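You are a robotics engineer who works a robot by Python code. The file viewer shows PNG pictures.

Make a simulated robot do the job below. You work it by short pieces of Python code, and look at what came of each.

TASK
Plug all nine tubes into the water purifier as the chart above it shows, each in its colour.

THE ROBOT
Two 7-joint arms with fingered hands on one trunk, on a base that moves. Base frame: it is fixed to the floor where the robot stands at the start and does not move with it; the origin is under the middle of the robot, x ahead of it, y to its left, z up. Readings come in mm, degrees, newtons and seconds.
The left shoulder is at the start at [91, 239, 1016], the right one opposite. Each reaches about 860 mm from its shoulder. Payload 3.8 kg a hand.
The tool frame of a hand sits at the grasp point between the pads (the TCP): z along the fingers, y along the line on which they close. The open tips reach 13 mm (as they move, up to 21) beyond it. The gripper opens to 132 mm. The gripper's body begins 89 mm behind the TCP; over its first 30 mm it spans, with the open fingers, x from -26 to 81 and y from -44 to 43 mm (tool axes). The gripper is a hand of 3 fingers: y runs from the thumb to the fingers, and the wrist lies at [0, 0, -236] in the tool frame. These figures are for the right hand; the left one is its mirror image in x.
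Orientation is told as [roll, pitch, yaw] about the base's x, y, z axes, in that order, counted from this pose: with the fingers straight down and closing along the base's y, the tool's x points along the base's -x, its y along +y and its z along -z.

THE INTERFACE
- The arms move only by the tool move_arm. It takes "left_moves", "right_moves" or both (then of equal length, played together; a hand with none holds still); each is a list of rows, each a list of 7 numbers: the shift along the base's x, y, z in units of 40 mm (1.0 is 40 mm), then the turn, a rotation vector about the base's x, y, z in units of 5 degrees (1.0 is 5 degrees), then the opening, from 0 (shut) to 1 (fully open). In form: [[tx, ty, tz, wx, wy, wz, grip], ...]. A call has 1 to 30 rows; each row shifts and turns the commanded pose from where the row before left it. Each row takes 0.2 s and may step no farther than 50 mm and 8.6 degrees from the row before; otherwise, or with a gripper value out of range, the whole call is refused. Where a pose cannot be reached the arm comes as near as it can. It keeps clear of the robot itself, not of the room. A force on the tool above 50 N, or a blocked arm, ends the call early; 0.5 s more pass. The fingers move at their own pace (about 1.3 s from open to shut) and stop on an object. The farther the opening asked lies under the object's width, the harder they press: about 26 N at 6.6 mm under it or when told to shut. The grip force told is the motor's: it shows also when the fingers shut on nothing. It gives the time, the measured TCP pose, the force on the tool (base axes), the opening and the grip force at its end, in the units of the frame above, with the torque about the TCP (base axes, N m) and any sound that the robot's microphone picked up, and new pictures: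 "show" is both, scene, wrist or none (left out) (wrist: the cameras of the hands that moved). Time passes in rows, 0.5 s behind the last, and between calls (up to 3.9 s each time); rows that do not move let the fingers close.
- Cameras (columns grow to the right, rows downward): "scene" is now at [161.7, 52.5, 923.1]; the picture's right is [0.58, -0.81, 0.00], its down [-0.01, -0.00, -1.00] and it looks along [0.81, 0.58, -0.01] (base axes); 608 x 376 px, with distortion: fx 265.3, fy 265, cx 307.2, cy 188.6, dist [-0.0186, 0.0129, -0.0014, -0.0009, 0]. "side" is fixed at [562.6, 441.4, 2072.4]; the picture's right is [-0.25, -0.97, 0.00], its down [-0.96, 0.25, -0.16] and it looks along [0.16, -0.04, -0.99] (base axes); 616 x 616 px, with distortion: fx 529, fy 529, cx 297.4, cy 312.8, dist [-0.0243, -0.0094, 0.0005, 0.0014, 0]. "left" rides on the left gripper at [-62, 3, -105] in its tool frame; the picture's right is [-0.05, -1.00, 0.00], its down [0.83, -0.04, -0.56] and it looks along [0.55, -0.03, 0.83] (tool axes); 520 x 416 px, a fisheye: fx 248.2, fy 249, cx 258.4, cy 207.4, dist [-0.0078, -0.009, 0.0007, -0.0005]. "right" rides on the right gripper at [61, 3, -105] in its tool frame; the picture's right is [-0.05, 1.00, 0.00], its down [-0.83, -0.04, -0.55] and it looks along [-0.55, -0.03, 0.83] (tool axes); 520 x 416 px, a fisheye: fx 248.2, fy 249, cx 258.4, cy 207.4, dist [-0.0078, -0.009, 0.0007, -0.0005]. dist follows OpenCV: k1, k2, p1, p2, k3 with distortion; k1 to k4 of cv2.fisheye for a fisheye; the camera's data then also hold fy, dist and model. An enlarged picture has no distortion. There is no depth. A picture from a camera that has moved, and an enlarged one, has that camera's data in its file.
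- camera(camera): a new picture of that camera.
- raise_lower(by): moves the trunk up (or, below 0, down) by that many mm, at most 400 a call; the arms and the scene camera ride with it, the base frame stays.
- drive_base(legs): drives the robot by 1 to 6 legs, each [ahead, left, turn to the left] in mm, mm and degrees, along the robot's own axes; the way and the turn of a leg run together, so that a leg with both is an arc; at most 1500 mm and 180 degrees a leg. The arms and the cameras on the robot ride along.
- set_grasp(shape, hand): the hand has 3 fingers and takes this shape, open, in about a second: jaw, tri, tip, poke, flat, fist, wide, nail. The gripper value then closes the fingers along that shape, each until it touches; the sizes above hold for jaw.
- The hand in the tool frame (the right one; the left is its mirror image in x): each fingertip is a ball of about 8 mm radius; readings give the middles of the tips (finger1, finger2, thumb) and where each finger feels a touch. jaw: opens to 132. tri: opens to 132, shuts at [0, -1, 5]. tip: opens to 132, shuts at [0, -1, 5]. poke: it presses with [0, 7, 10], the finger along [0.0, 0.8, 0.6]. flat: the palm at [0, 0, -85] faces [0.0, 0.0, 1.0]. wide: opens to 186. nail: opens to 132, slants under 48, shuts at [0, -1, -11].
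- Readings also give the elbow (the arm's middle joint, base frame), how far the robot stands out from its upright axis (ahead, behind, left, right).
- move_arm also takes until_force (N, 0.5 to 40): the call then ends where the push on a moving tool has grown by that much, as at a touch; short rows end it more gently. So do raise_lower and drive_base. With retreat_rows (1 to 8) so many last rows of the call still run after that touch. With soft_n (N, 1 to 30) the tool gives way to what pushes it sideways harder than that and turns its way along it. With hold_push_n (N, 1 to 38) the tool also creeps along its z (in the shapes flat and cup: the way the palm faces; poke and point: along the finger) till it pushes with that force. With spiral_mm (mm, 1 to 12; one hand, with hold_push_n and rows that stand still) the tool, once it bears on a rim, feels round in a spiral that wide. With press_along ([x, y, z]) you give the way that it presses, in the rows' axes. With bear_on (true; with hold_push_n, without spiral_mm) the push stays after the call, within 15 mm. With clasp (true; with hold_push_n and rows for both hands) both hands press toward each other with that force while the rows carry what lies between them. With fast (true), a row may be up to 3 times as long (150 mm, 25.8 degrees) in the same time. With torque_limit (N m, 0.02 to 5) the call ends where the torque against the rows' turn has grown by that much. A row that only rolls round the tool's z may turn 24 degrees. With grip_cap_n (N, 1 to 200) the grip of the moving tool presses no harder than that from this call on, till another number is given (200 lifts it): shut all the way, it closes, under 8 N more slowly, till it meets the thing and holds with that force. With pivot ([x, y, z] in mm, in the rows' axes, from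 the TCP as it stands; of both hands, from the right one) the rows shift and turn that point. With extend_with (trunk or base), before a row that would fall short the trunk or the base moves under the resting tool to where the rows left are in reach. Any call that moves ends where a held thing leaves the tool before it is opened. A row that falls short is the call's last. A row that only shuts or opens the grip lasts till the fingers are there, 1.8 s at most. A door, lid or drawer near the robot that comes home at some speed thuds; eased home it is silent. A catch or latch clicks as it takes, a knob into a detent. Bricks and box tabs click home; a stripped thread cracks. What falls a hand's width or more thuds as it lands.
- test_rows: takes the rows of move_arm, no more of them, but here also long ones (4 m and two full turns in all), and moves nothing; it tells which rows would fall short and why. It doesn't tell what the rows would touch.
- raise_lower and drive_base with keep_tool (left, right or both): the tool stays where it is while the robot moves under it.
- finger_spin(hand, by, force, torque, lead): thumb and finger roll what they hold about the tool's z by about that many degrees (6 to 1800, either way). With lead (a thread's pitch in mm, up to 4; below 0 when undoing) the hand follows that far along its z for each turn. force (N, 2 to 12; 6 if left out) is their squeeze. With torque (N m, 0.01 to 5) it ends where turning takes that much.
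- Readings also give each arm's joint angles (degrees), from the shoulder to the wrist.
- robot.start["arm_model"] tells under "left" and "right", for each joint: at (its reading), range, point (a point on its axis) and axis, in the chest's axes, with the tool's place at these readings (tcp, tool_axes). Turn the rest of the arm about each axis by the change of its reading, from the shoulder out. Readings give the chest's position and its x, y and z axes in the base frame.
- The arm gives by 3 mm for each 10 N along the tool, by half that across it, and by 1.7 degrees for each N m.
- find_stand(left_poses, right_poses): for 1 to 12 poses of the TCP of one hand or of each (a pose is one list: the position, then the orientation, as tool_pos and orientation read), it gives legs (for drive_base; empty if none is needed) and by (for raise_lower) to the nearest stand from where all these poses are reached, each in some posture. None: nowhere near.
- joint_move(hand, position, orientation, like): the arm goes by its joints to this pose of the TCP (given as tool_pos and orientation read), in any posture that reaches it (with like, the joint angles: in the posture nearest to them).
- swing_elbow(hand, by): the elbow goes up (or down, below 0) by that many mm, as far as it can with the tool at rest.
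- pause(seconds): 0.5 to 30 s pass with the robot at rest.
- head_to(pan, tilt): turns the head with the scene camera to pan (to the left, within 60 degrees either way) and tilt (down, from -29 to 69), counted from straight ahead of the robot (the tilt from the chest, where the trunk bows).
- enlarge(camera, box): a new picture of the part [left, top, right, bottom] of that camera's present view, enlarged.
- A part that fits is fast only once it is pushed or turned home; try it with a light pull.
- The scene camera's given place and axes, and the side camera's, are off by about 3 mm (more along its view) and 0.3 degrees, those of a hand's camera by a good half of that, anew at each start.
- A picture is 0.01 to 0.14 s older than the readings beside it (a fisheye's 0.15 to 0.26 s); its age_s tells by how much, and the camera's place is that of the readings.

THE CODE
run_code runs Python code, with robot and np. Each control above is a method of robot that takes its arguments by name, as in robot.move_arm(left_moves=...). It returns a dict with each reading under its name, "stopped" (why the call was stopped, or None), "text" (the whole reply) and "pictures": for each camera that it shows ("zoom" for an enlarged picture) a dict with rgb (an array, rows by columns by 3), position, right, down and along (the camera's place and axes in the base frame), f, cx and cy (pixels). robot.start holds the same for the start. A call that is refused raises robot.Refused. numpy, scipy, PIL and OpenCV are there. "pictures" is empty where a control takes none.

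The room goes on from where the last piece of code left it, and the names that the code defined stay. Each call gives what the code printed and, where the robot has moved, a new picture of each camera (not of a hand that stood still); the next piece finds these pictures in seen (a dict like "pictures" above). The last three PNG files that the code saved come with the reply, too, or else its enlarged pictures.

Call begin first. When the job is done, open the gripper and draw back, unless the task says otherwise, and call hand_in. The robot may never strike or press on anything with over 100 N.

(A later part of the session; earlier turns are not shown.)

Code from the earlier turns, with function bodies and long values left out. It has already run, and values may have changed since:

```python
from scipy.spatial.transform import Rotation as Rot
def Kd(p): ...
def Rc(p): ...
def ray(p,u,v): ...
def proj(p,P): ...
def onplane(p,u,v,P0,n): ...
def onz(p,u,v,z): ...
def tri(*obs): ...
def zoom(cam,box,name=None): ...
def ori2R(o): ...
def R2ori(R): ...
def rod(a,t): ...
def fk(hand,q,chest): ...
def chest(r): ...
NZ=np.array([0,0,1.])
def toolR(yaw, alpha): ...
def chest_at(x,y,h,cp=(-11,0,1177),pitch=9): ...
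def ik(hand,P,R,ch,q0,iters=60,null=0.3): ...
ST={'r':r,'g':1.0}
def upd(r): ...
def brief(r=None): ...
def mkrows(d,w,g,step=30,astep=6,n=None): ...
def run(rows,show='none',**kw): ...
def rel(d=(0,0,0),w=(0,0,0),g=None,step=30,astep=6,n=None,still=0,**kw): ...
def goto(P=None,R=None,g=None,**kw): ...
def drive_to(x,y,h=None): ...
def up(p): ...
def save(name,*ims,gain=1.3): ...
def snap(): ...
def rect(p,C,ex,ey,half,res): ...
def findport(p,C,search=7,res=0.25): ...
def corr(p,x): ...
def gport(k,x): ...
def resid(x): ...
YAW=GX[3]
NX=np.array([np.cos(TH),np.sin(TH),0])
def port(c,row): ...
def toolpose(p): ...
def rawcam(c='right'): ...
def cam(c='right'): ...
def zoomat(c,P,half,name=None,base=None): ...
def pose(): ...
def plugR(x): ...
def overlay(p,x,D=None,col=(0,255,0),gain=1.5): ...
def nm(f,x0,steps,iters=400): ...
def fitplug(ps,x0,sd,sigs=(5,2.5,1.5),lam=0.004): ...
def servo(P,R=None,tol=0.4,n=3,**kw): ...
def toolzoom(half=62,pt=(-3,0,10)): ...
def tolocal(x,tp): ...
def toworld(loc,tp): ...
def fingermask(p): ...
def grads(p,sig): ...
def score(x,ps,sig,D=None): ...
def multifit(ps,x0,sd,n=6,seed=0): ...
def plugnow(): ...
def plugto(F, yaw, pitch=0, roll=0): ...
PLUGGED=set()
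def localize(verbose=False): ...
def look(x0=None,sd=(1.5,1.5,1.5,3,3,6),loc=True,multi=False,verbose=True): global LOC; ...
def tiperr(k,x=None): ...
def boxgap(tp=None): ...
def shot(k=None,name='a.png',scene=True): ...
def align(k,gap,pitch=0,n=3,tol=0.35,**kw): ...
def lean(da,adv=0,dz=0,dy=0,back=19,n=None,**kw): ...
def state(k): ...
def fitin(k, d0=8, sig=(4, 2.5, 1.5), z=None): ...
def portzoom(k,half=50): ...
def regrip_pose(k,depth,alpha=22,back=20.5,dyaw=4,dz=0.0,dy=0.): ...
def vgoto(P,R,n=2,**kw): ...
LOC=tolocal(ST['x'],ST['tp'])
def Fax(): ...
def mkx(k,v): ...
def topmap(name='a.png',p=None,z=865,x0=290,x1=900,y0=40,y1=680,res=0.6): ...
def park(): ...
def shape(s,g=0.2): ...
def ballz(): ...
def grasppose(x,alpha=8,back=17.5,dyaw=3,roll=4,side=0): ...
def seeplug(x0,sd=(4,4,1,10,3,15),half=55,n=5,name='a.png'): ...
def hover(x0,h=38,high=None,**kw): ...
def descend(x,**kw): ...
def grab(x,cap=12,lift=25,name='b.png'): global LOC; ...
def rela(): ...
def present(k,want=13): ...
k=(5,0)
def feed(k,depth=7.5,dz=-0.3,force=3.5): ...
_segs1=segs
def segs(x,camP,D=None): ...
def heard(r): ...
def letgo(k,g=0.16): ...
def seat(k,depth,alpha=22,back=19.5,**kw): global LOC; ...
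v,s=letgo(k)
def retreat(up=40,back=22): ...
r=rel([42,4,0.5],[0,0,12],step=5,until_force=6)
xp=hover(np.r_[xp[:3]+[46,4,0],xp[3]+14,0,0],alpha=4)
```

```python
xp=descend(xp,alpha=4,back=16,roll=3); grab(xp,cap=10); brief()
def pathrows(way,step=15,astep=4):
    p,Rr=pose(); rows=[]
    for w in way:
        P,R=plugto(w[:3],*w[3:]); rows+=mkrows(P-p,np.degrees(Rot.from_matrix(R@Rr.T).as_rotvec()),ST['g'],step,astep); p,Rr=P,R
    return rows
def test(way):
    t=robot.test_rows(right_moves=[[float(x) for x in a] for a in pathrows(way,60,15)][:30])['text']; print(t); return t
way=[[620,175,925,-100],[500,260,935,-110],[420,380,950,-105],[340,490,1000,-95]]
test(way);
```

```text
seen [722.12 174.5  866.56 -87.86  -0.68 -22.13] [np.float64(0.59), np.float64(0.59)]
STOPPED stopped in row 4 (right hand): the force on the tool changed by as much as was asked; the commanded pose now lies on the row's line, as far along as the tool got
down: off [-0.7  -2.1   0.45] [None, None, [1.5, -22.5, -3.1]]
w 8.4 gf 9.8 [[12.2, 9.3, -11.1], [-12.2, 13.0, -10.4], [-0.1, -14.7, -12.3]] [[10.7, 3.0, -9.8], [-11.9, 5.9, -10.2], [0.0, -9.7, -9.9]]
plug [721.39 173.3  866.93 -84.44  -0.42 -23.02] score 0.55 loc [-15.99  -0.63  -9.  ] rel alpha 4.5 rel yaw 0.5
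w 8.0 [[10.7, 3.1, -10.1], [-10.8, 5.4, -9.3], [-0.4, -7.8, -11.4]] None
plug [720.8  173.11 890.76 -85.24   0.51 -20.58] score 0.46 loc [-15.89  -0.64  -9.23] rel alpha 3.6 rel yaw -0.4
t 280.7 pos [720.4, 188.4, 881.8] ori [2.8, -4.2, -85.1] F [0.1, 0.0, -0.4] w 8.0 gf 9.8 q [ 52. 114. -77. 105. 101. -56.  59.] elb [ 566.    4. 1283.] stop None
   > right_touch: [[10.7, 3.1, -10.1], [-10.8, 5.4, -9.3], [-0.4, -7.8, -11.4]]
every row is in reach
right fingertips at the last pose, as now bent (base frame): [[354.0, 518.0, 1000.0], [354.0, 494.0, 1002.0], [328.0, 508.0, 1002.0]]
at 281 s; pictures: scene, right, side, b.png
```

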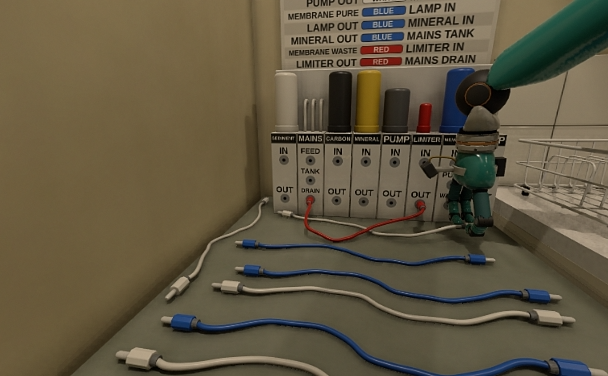

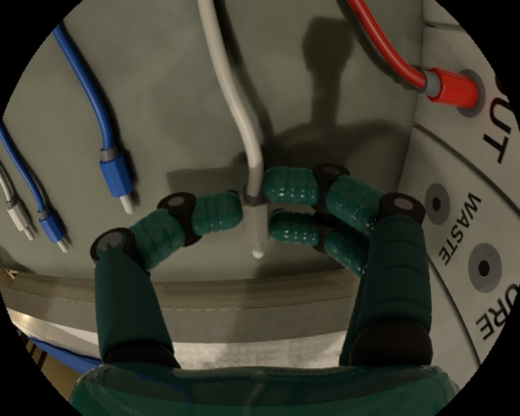

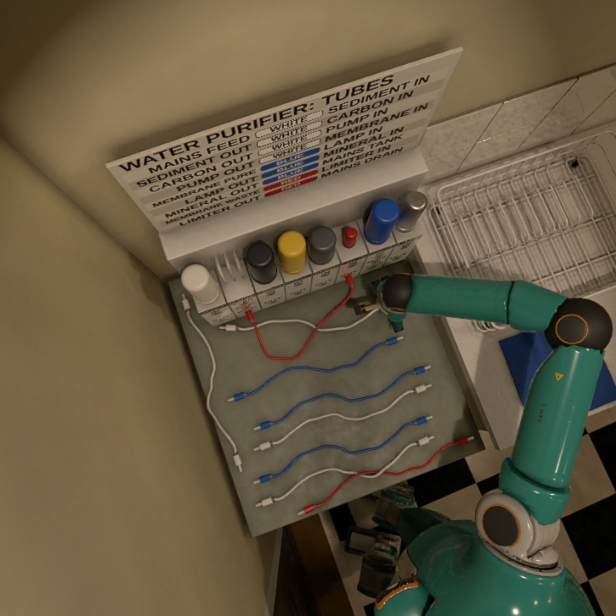

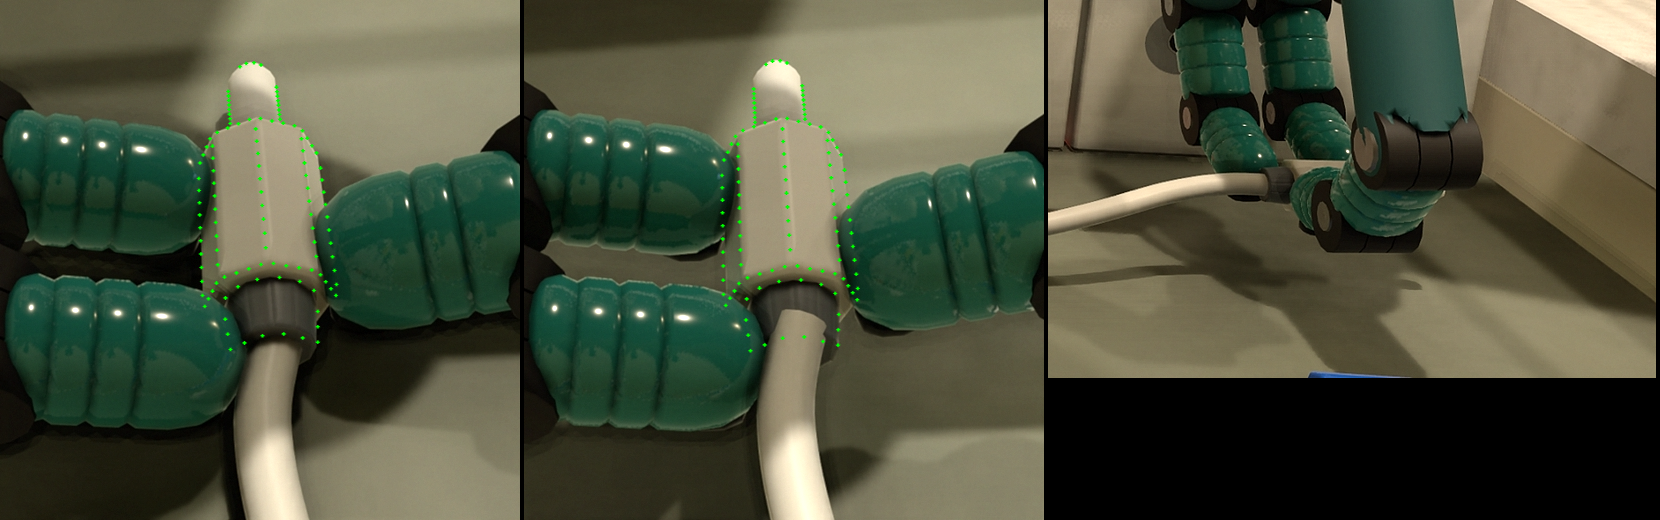

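```python
def carry(way,force=4,**kw):
    r=run(pathrows(way,**kw),until_force=force); print('carried to',plugnow(),'w',r['right_gripper_width'],'q',np.round(r['right_joint angles']),r['stopped']); return r
carry(way[:2]); topmap('a.png',res=0.9); a=zoom('scene',[160,130,540,366]); save('b.png',a['rgb'])
```

```text
carried to [ 503.71  259.8   936.53 -109.64    0.46  -23.14] w 8.0 q [ 56. 110. -61. 141.  94. -70. 127.] None
at 291 s; pictures: scene, right, side, a.png, b.png
```

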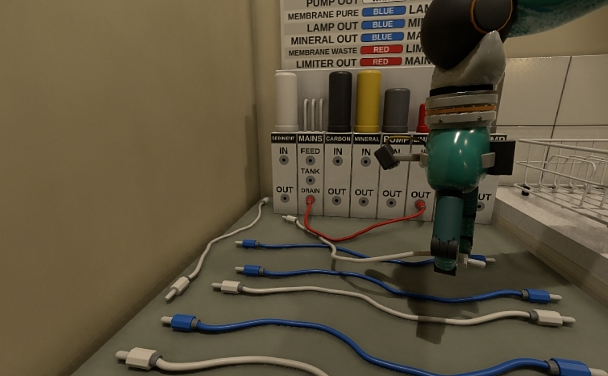

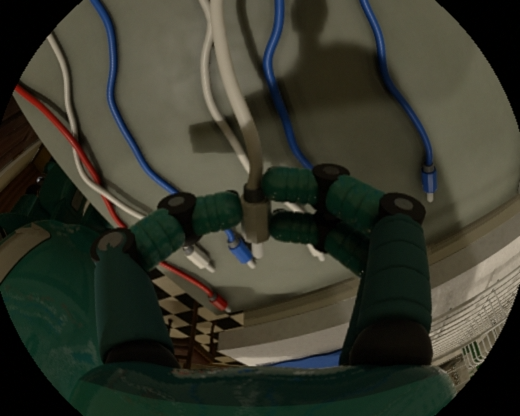

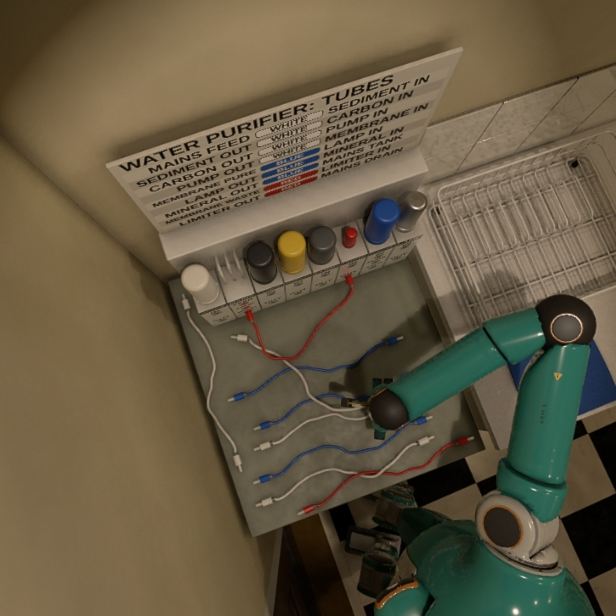

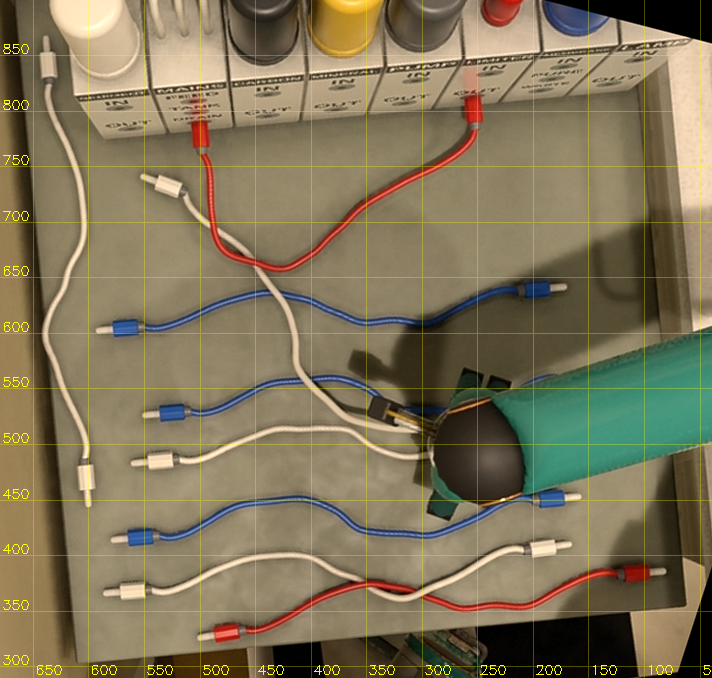

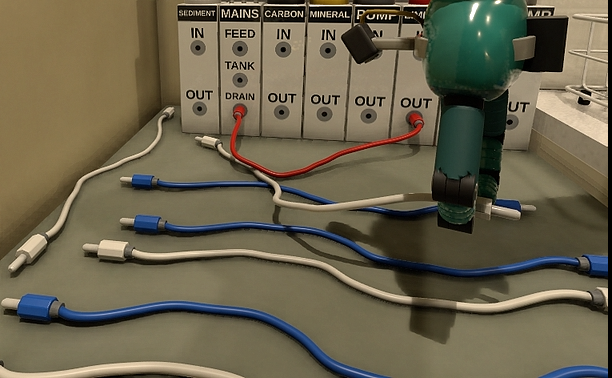

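```python
carry([[420,380,945,-110],[370,450,965,-105]]); topmap('a.png',res=0.9); a=zoom('scene',[160,130,540,366]); save('b.png',a['rgb'])
```

```text
carried to [ 368.57  448.76  964.08 -105.43   -0.27  -23.37] w 8.0 q [ 79.  60. -63. 125.  92. -94. 157.] None
at 301 s; pictures: scene, right, side, a.png, b.png
```

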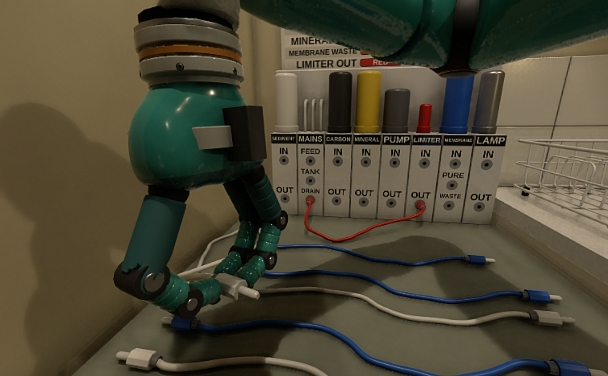

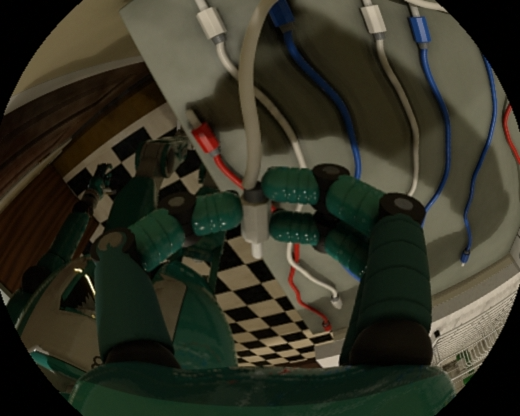

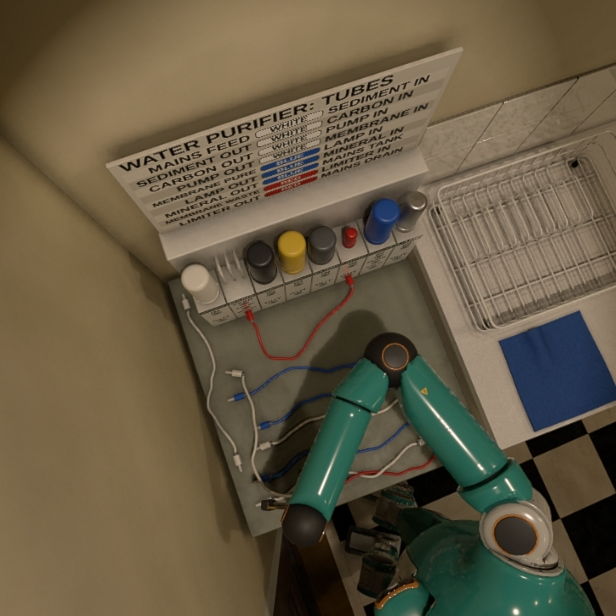

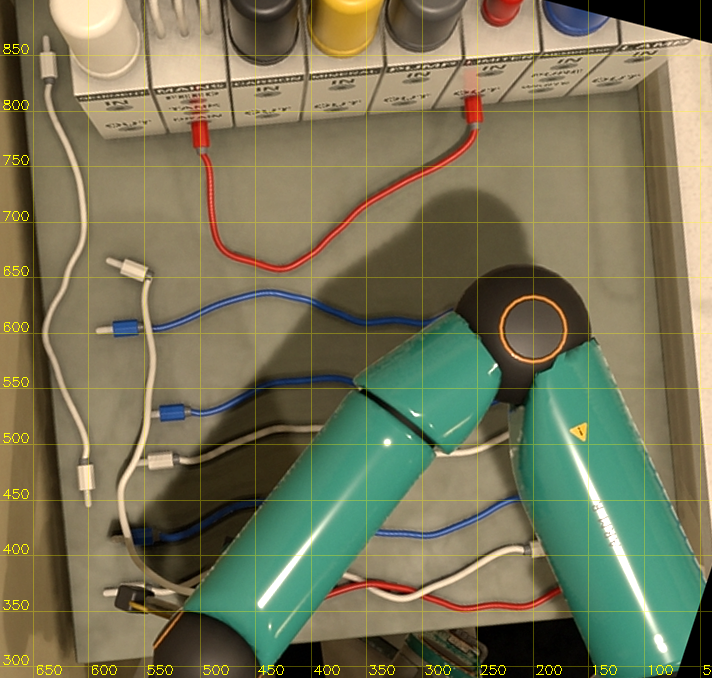

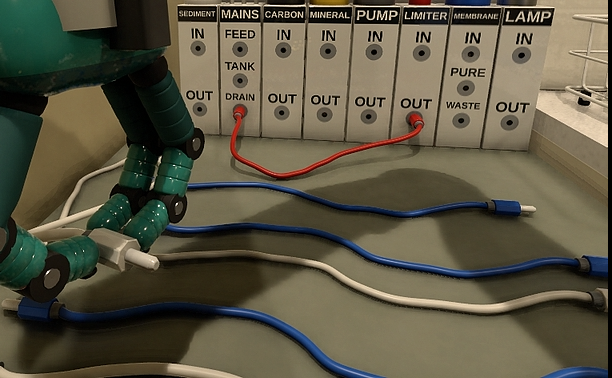

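```python
def setdown(x,y,yaw,up=45):
    carry([[x,y,880,yaw]]); r=rel([0,0,-22],n=11,until_force=2); rel(g=0.19,still=1); rel([0,0,up],step=15)
carry([[430,370,960,-105],[540,270,975,-90],[680,235,945,-70]]); setdown(695,225,-70)
xp=hover([661,572,865,70,0,0],high=990,alpha=9); brief(); topmap('c.png',res=0.9)
```

```text
carried to [680.05 236.82 944.73 -69.89   0.12 -23.27] w 8.0 q [ 52. 113. -63. 112. 102. -69.  54.] None
carried to [696.18 222.82 879.86 -70.06   0.2  -23.26] w 8.0 q [ 46. 108. -67. 107.  97. -60.  53.] None
STOPPED stopped in row 8 (right hand): the force on the tool changed by as much as was asked; the commanded pose now lies on the row's line, as far along as the tool got
seen [667.94 569.64 864.95  74.69   2.37  -0.85] [np.float64(0.23), np.float64(0.23), np.float64(0.22), np.float64(0.22), np.float64(0.22)]
t 331.6 pos [655.0, 559.1, 896.0] ori [4.0, -9.4, 72.2] F [-0.1, 0.9, 0.0] w 25.4 gf 0.0 q [ 69.  65. -58.  76.  86. -77. -78.] elb [ 604.  226. 1150.] stop None
at 332 s; pictures: scene, right, side, a.png, c.png
```

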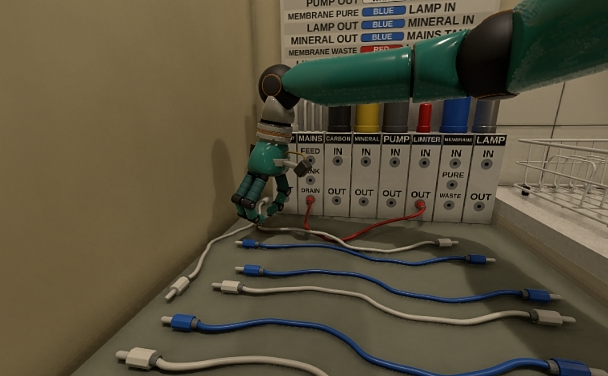

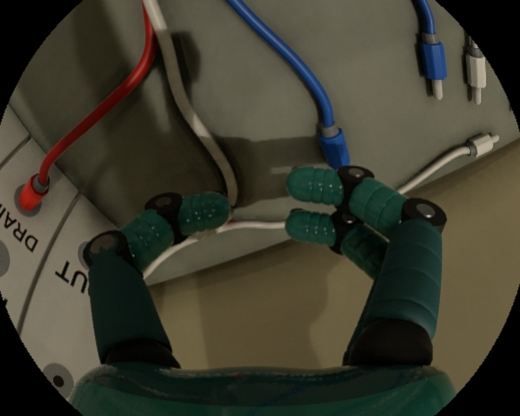

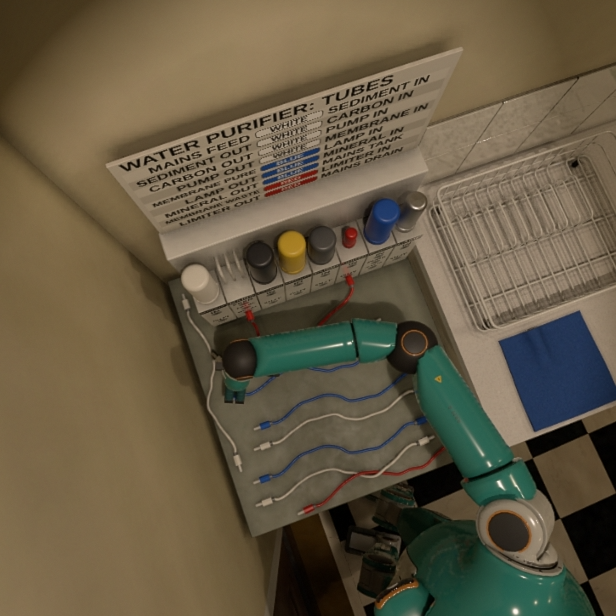

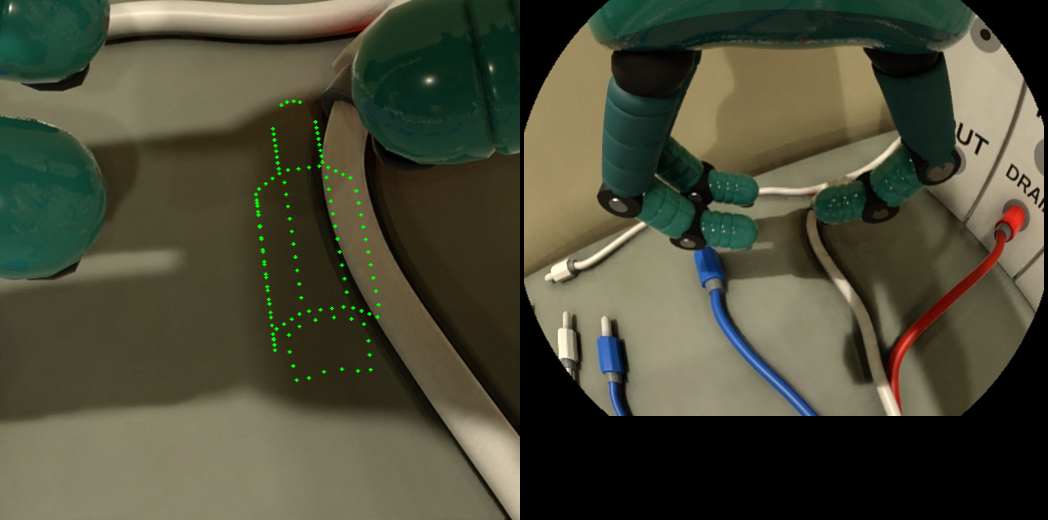

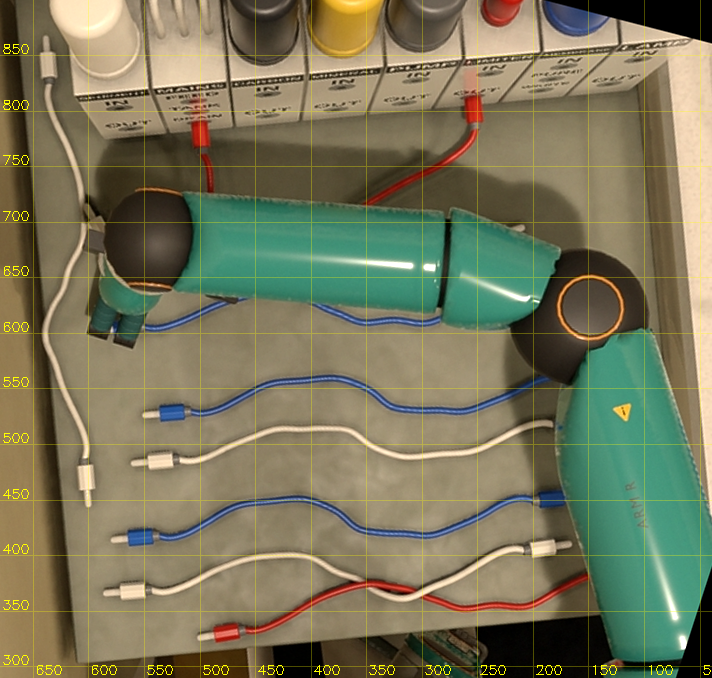

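```python
def park():
    p,R=pose()
    if p[2]<1000: goto([min(p[0],690),min(p[1],540),1030])
    goto([620,170,1080],toolR(-10,0))
park(); topmap('a.png')
```

```text
at 336 s; pictures: scene, right, side, a.png
```

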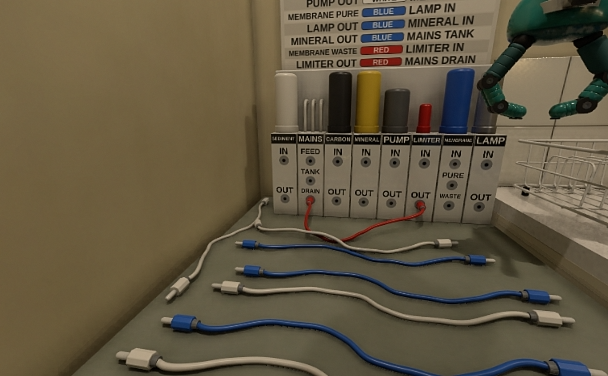

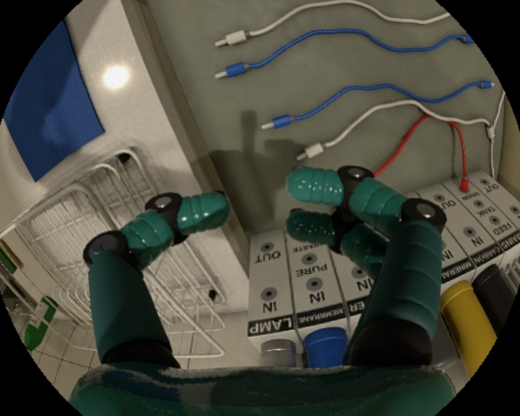

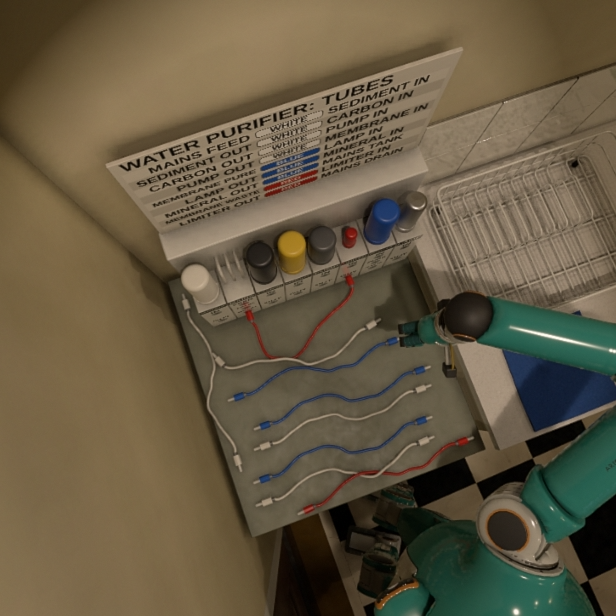

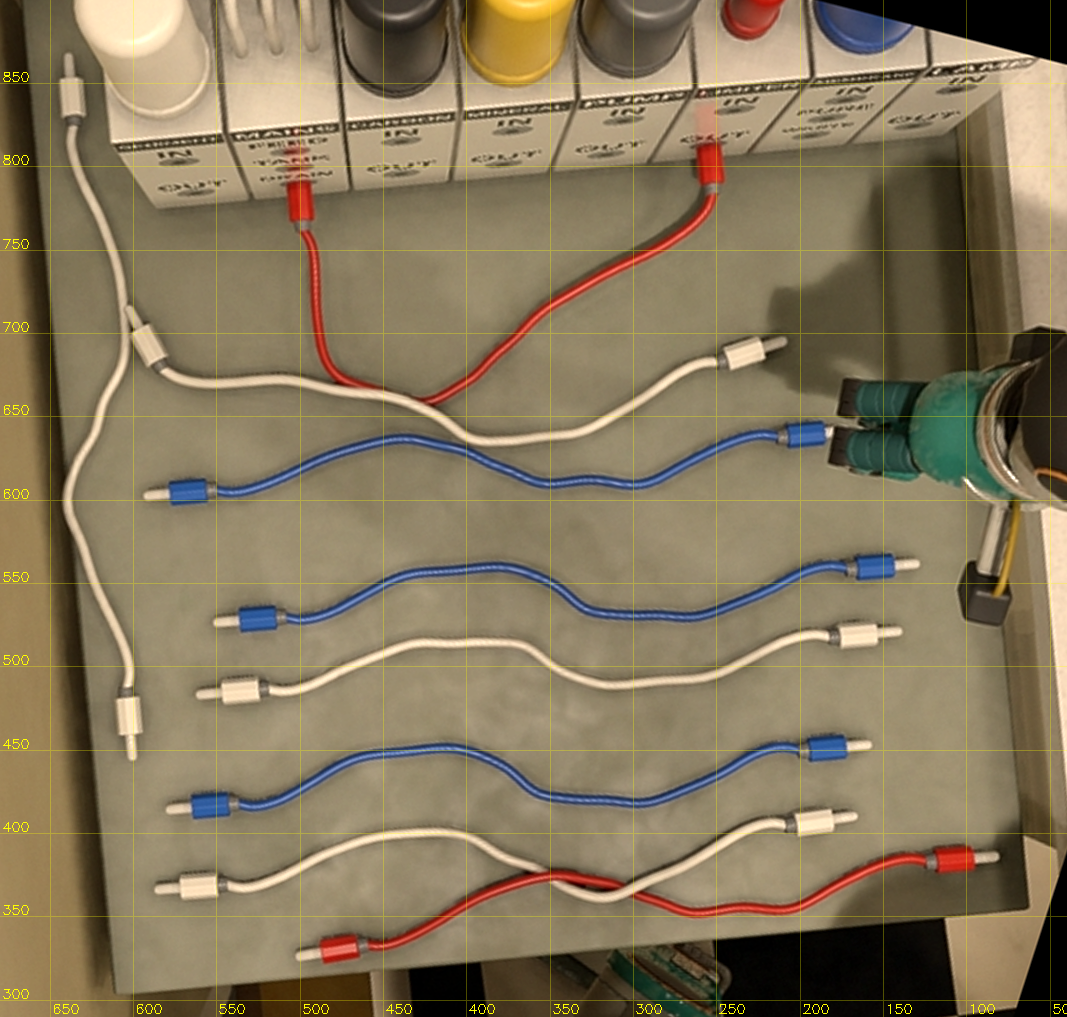

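```python
def pick(x0,high=980,alpha=9,back=17,roll=4,cap=10,**kw):
    x=hover(x0,high=high,alpha=alpha,back=back,roll=roll,**kw)
    if score(x,[ST['z']],1.5)<0.45: print('poor fit'); return None
    x=descend(x,alpha=alpha,back=back,roll=roll,**kw); grab(x,cap=cap); return x
xp=pick([692,221,865,-72,0,0],alpha=4,back=16,roll=3)
if xp is not None and ST['r']['right_gripper_width']>5:
    setdown(712,165,-75); park(); topmap('c.png')
```

```text
seen [694.17 221.76 865.14 -71.78  -0.4  -10.92] [np.float64(0.67), np.float64(0.67), np.float64(0.66), np.float64(0.66), np.float64(0.31)]
seen [694.   221.83 865.34 -70.89  -0.82  -5.  ] [np.float64(0.66), np.float64(0.66)]
STOPPED stopped in row 7 (right hand): the force on the tool changed by as much as was asked; the commanded pose now lies on the row's line, as far along as the tool got
down: off [0.53 0.44 1.02] None
w 8.6 gf 10.4 [[11.8, 9.0, -10.9], [-12.1, 11.2, -10.7], [-0.3, -15.5, -12.3]] [[11.0, 4.0, -11.2], [-11.2, 6.8, -10.8], [0.2, -9.2, -10.8]]
plug [694.29 221.84 866.01 -70.28  -0.47  -6.76] score 0.6 loc [-16.2   -1.47  -7.51] rel alpha 4.3 rel yaw -2.4
w 7.8 [[11.5, 3.8, -11.2], [-10.9, 6.4, -10.3], [-0.3, -8.4, -10.6]] None
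plug [694.94 221.51 888.24 -70.63  -1.82  -6.13] score 0.52 loc [-15.58  -1.49  -7.32] rel alpha 5.5 rel yaw -2.8
carried to [711.21 164.87 881.67 -75.03   0.34  -8.96] w 7.7 q [ 37. 114. -65. 106. 102. -56.  48.] None
STOPPED stopped in row 9 (right hand): the force on the tool changed by as much as was asked; the commanded pose now lies on the row's line, as far along as the tool got
at 360 s; pictures: scene, side, a.png, b.png, c.png
```

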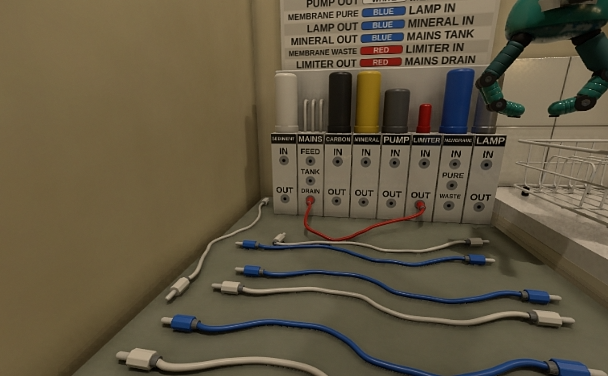

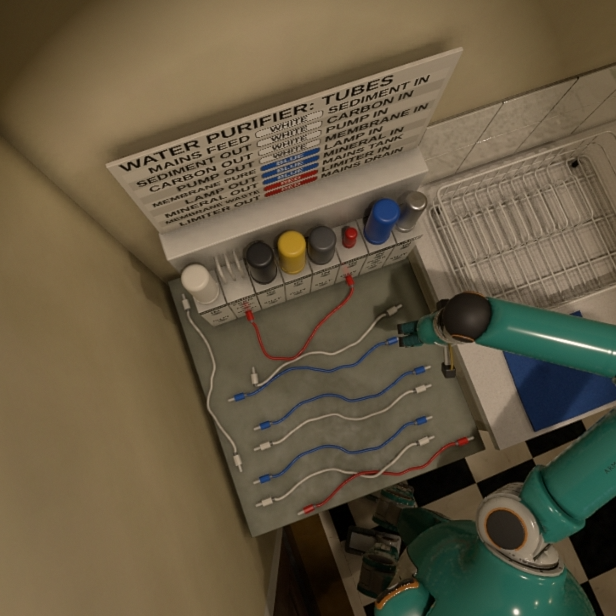

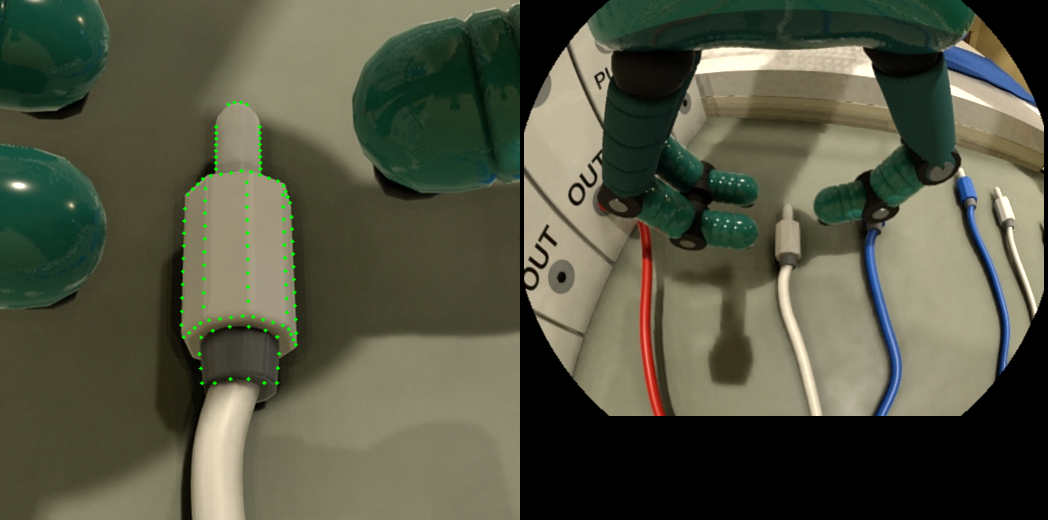

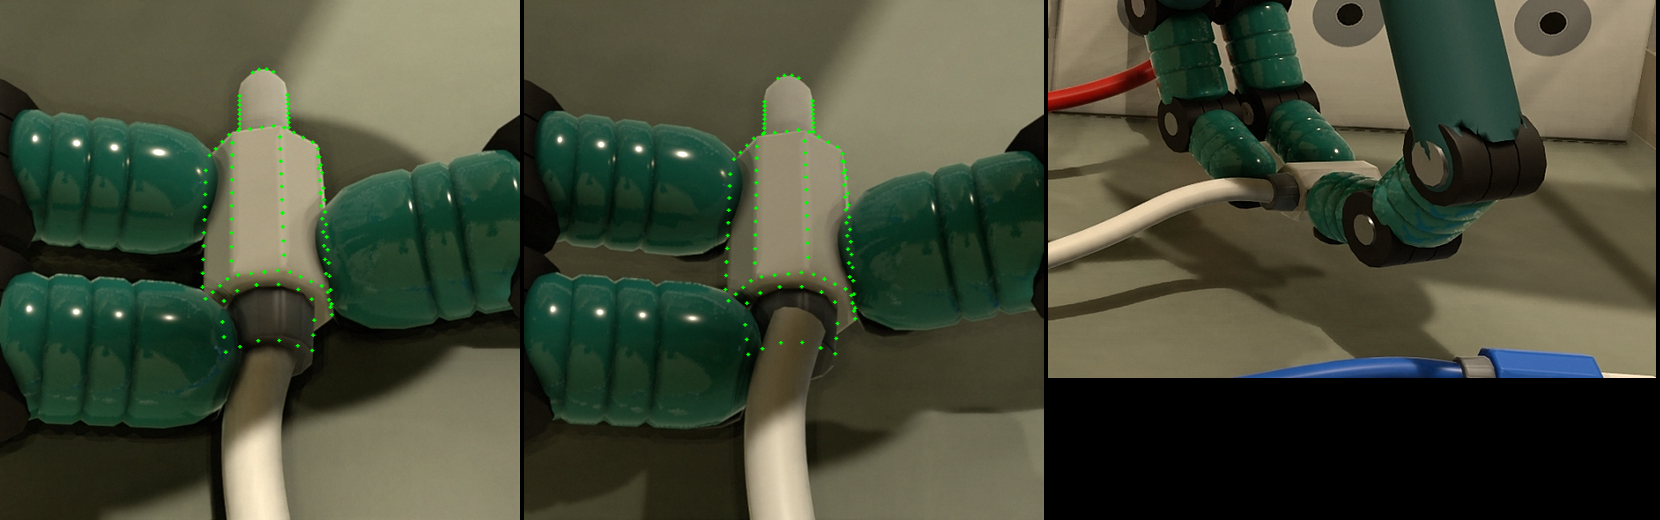

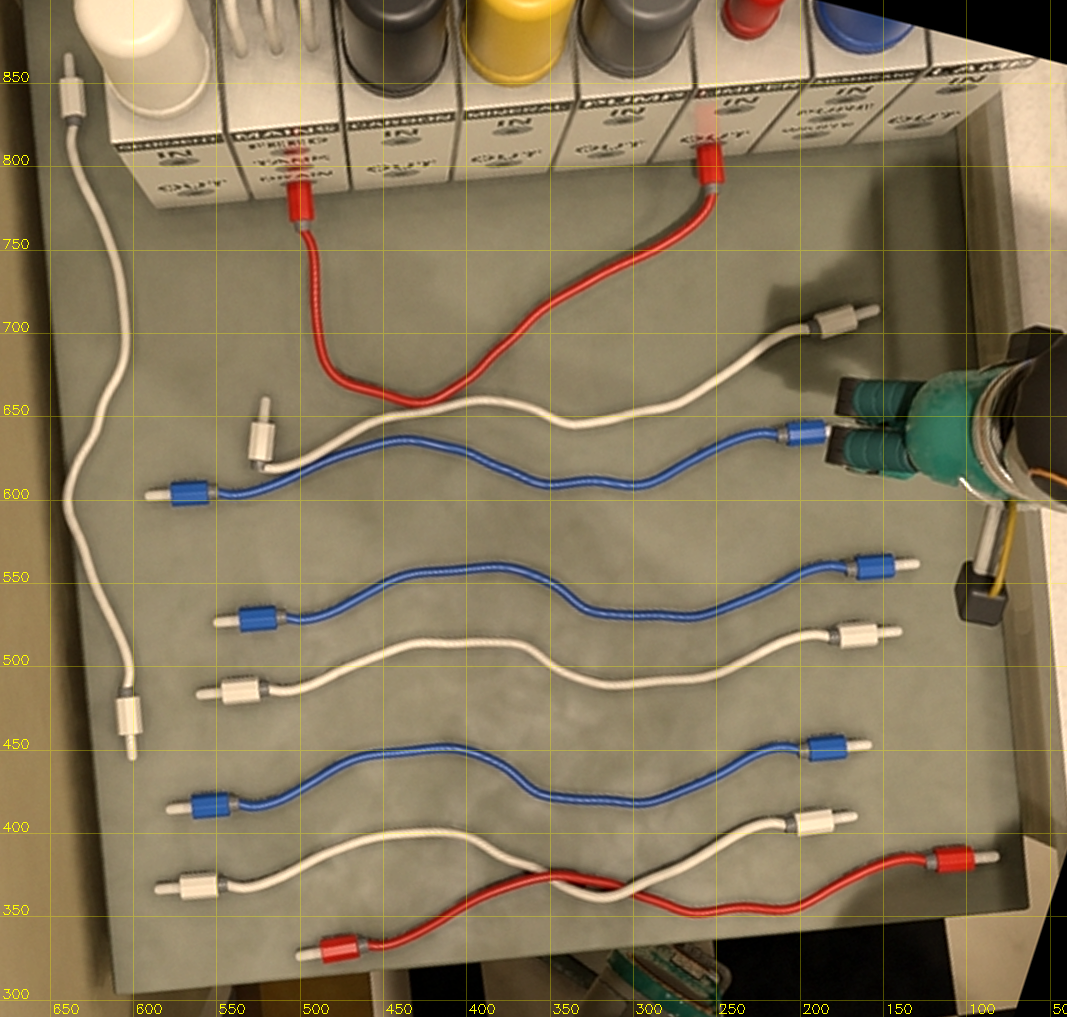

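```python
def slide(x0,d,dyaw=0,back=14,side=0,high=980,g=0.17,after='nail'):
    x0=np.array(x0,float)
    if ST['shape']!='tip':
        P,R=grasppose(x0,alpha=2); goto([P[0],P[1],high],R); shape('tip',g)
    x=hover(x0,alpha=2,roll=2,back=back,high=high)
    if score(x,[ST['z']],1.5)<0.45: print('poor fit'); return None
    x=descend(x,alpha=2,back=back,side=side,roll=2)
    r=rel(g=0.03,grip_cap_n=5,still=1); print(r['right_gripper_width'])
    p0,R0_=pose(); r=rel([d[0],d[1],0.5],[0,0,dyaw],step=5,astep=2.5,until_force=6); p1,R1_=pose()
    x=toworld(tolocal(x,(p0,R0_)),(p1,R1_)); x[2]=865; x[4]=0
    rel(g=g); rel([0,0,45],step=15)
    if after: shape(after,0.19)
    return x
xp=slide([647,522,865,-4,0,0],[38,22],35,back=11,side=2)
xp=hover(xp,alpha=9); brief()
```

```text
seen [647.24 520.55 865.15  -5.85  -0.07   5.29] [np.float64(0.68), np.float64(0.68), np.float64(0.68), np.float64(0.68), np.float64(0.68)]
seen [648.67 519.12 865.62  -5.67   0.38   9.48] [np.float64(0.67), np.float64(0.67)]
STOPPED stopped in row 4 (right hand): the force on the tool changed by as much as was asked; the commanded pose now lies on the row's line, as far along as the tool got
down: off [0.58 0.91 2.43] [None, None, [5.3, -23.8, 13.7]]
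10.8
seen [682.01 553.63 865.35  39.56   0.32   4.81] [np.float64(0.69), np.float64(0.68), np.float64(0.63), np.float64(0.3), np.float64(0.29)]
t 384.4 pos [672.6, 542.7, 896.2] ori [4.0, -9.4, 31.8] F [0.1, 0.9, -0.4] w 25.1 gf 0.0 q [ 66.  66. -55.  80.  78. -79. -34.] elb [ 606.  212. 1145.] stop None
at 384 s; pictures: scene, right, side, a.png
```

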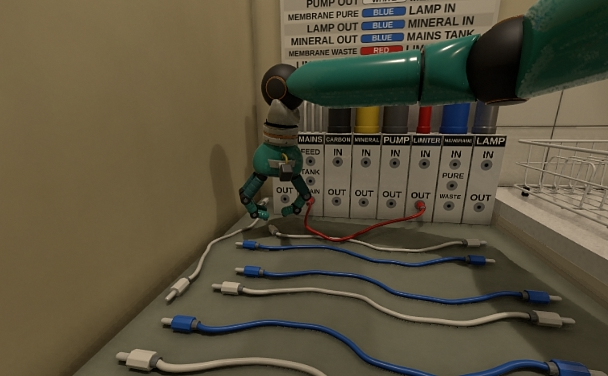

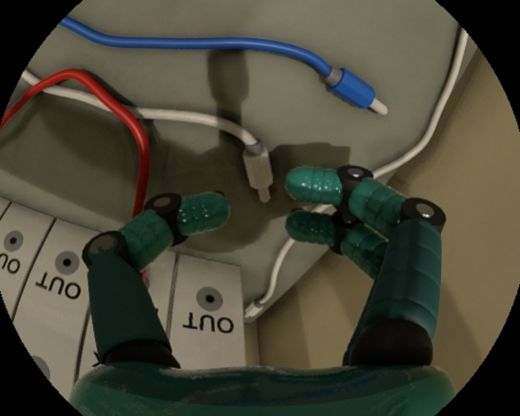

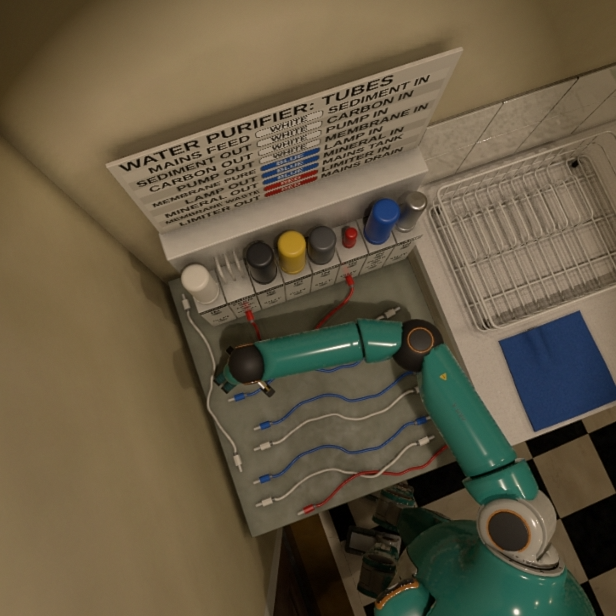

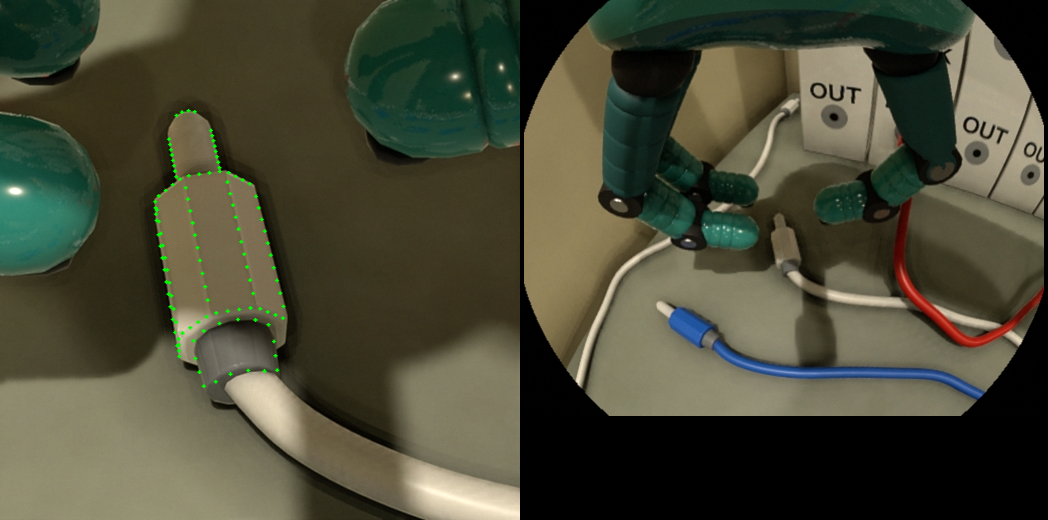

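```python
xp=descend(xp,alpha=9,back=17); grab(xp,cap=10)
if ST['r']['right_gripper_width']>5:
    carry([[625,545,895,45],[615,545,970,40],[700,548,960,15],[735,552,920,YAW]])
    k=(0,0); present(k); topmap('c.png',res=0.9)
```

```text
seen [679.19 553.12 864.57  40.28  -0.43   6.13] [np.float64(0.7), np.float64(0.67)]
STOPPED stopped in row 8 (right hand): the force on the tool changed by as much as was asked; the commanded pose now lies on the row's line, as far along as the tool got
down: off [-1.7  -0.55 -0.02] [None, None, [5.1, -23.6, -4.3]]
w 9.1 gf 9.8 [[11.6, 10.3, -12.9], [-12.3, 12.3, -11.3], [-0.1, -13.9, -12.9]] [[12.4, 3.9, -9.2], [-10.6, 5.7, -10.4], [0.2, -8.0, -11.7]]
plug [678.43 554.14 865.17  41.66   2.4    1.12] score 0.57 loc [-18.62  -0.45  -5.07] rel alpha 6.8 rel yaw -0.9
w 8.5 [[10.2, 3.9, -11.8], [-10.5, 6.2, -10.0], [1.1, -8.3, -12.0]] None
plug [679.21 554.55 888.62  41.7    1.82   1.28] score 0.44 loc [-18.63  -0.63  -3.74] rel alpha 7.2 rel yaw -1.4
carried to [735.51 551.57 919.28   5.37  -0.17  -3.11] w 8.4 q [ 74.  58. -56.  60.  75. -88. -20.] None
tip [-22.93   0.69   0.46] yaw,pitch [6.06 3.73] box 28.3 F [-0.4, 0.5, -0.3]
tip [-2.01  0.51 -0.63] yaw,pitch [5.74 2.12] box 7.5 F [0.4, 0.0, 0.4]
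tip [-4.96 -0.93 -0.43] yaw,pitch [5.38 4.89] box 15.4 F [-0.5, 0.0, -0.4]
tip [-3.11 -0.89  0.09] yaw,pitch [5.19 5.32] box 13.9 F [0.5, -0.7, 0.5]
tip [-2.61  0.11  1.31] yaw,pitch [5.35 7.8 ] box 12.9 F [-0.7, 0.2, -0.1]
rel 5.932290987722369 [-18.5   -0.94  -4.69] 8.6
at 407 s; pictures: scene, right, side, b.png, a.png, c.png
```

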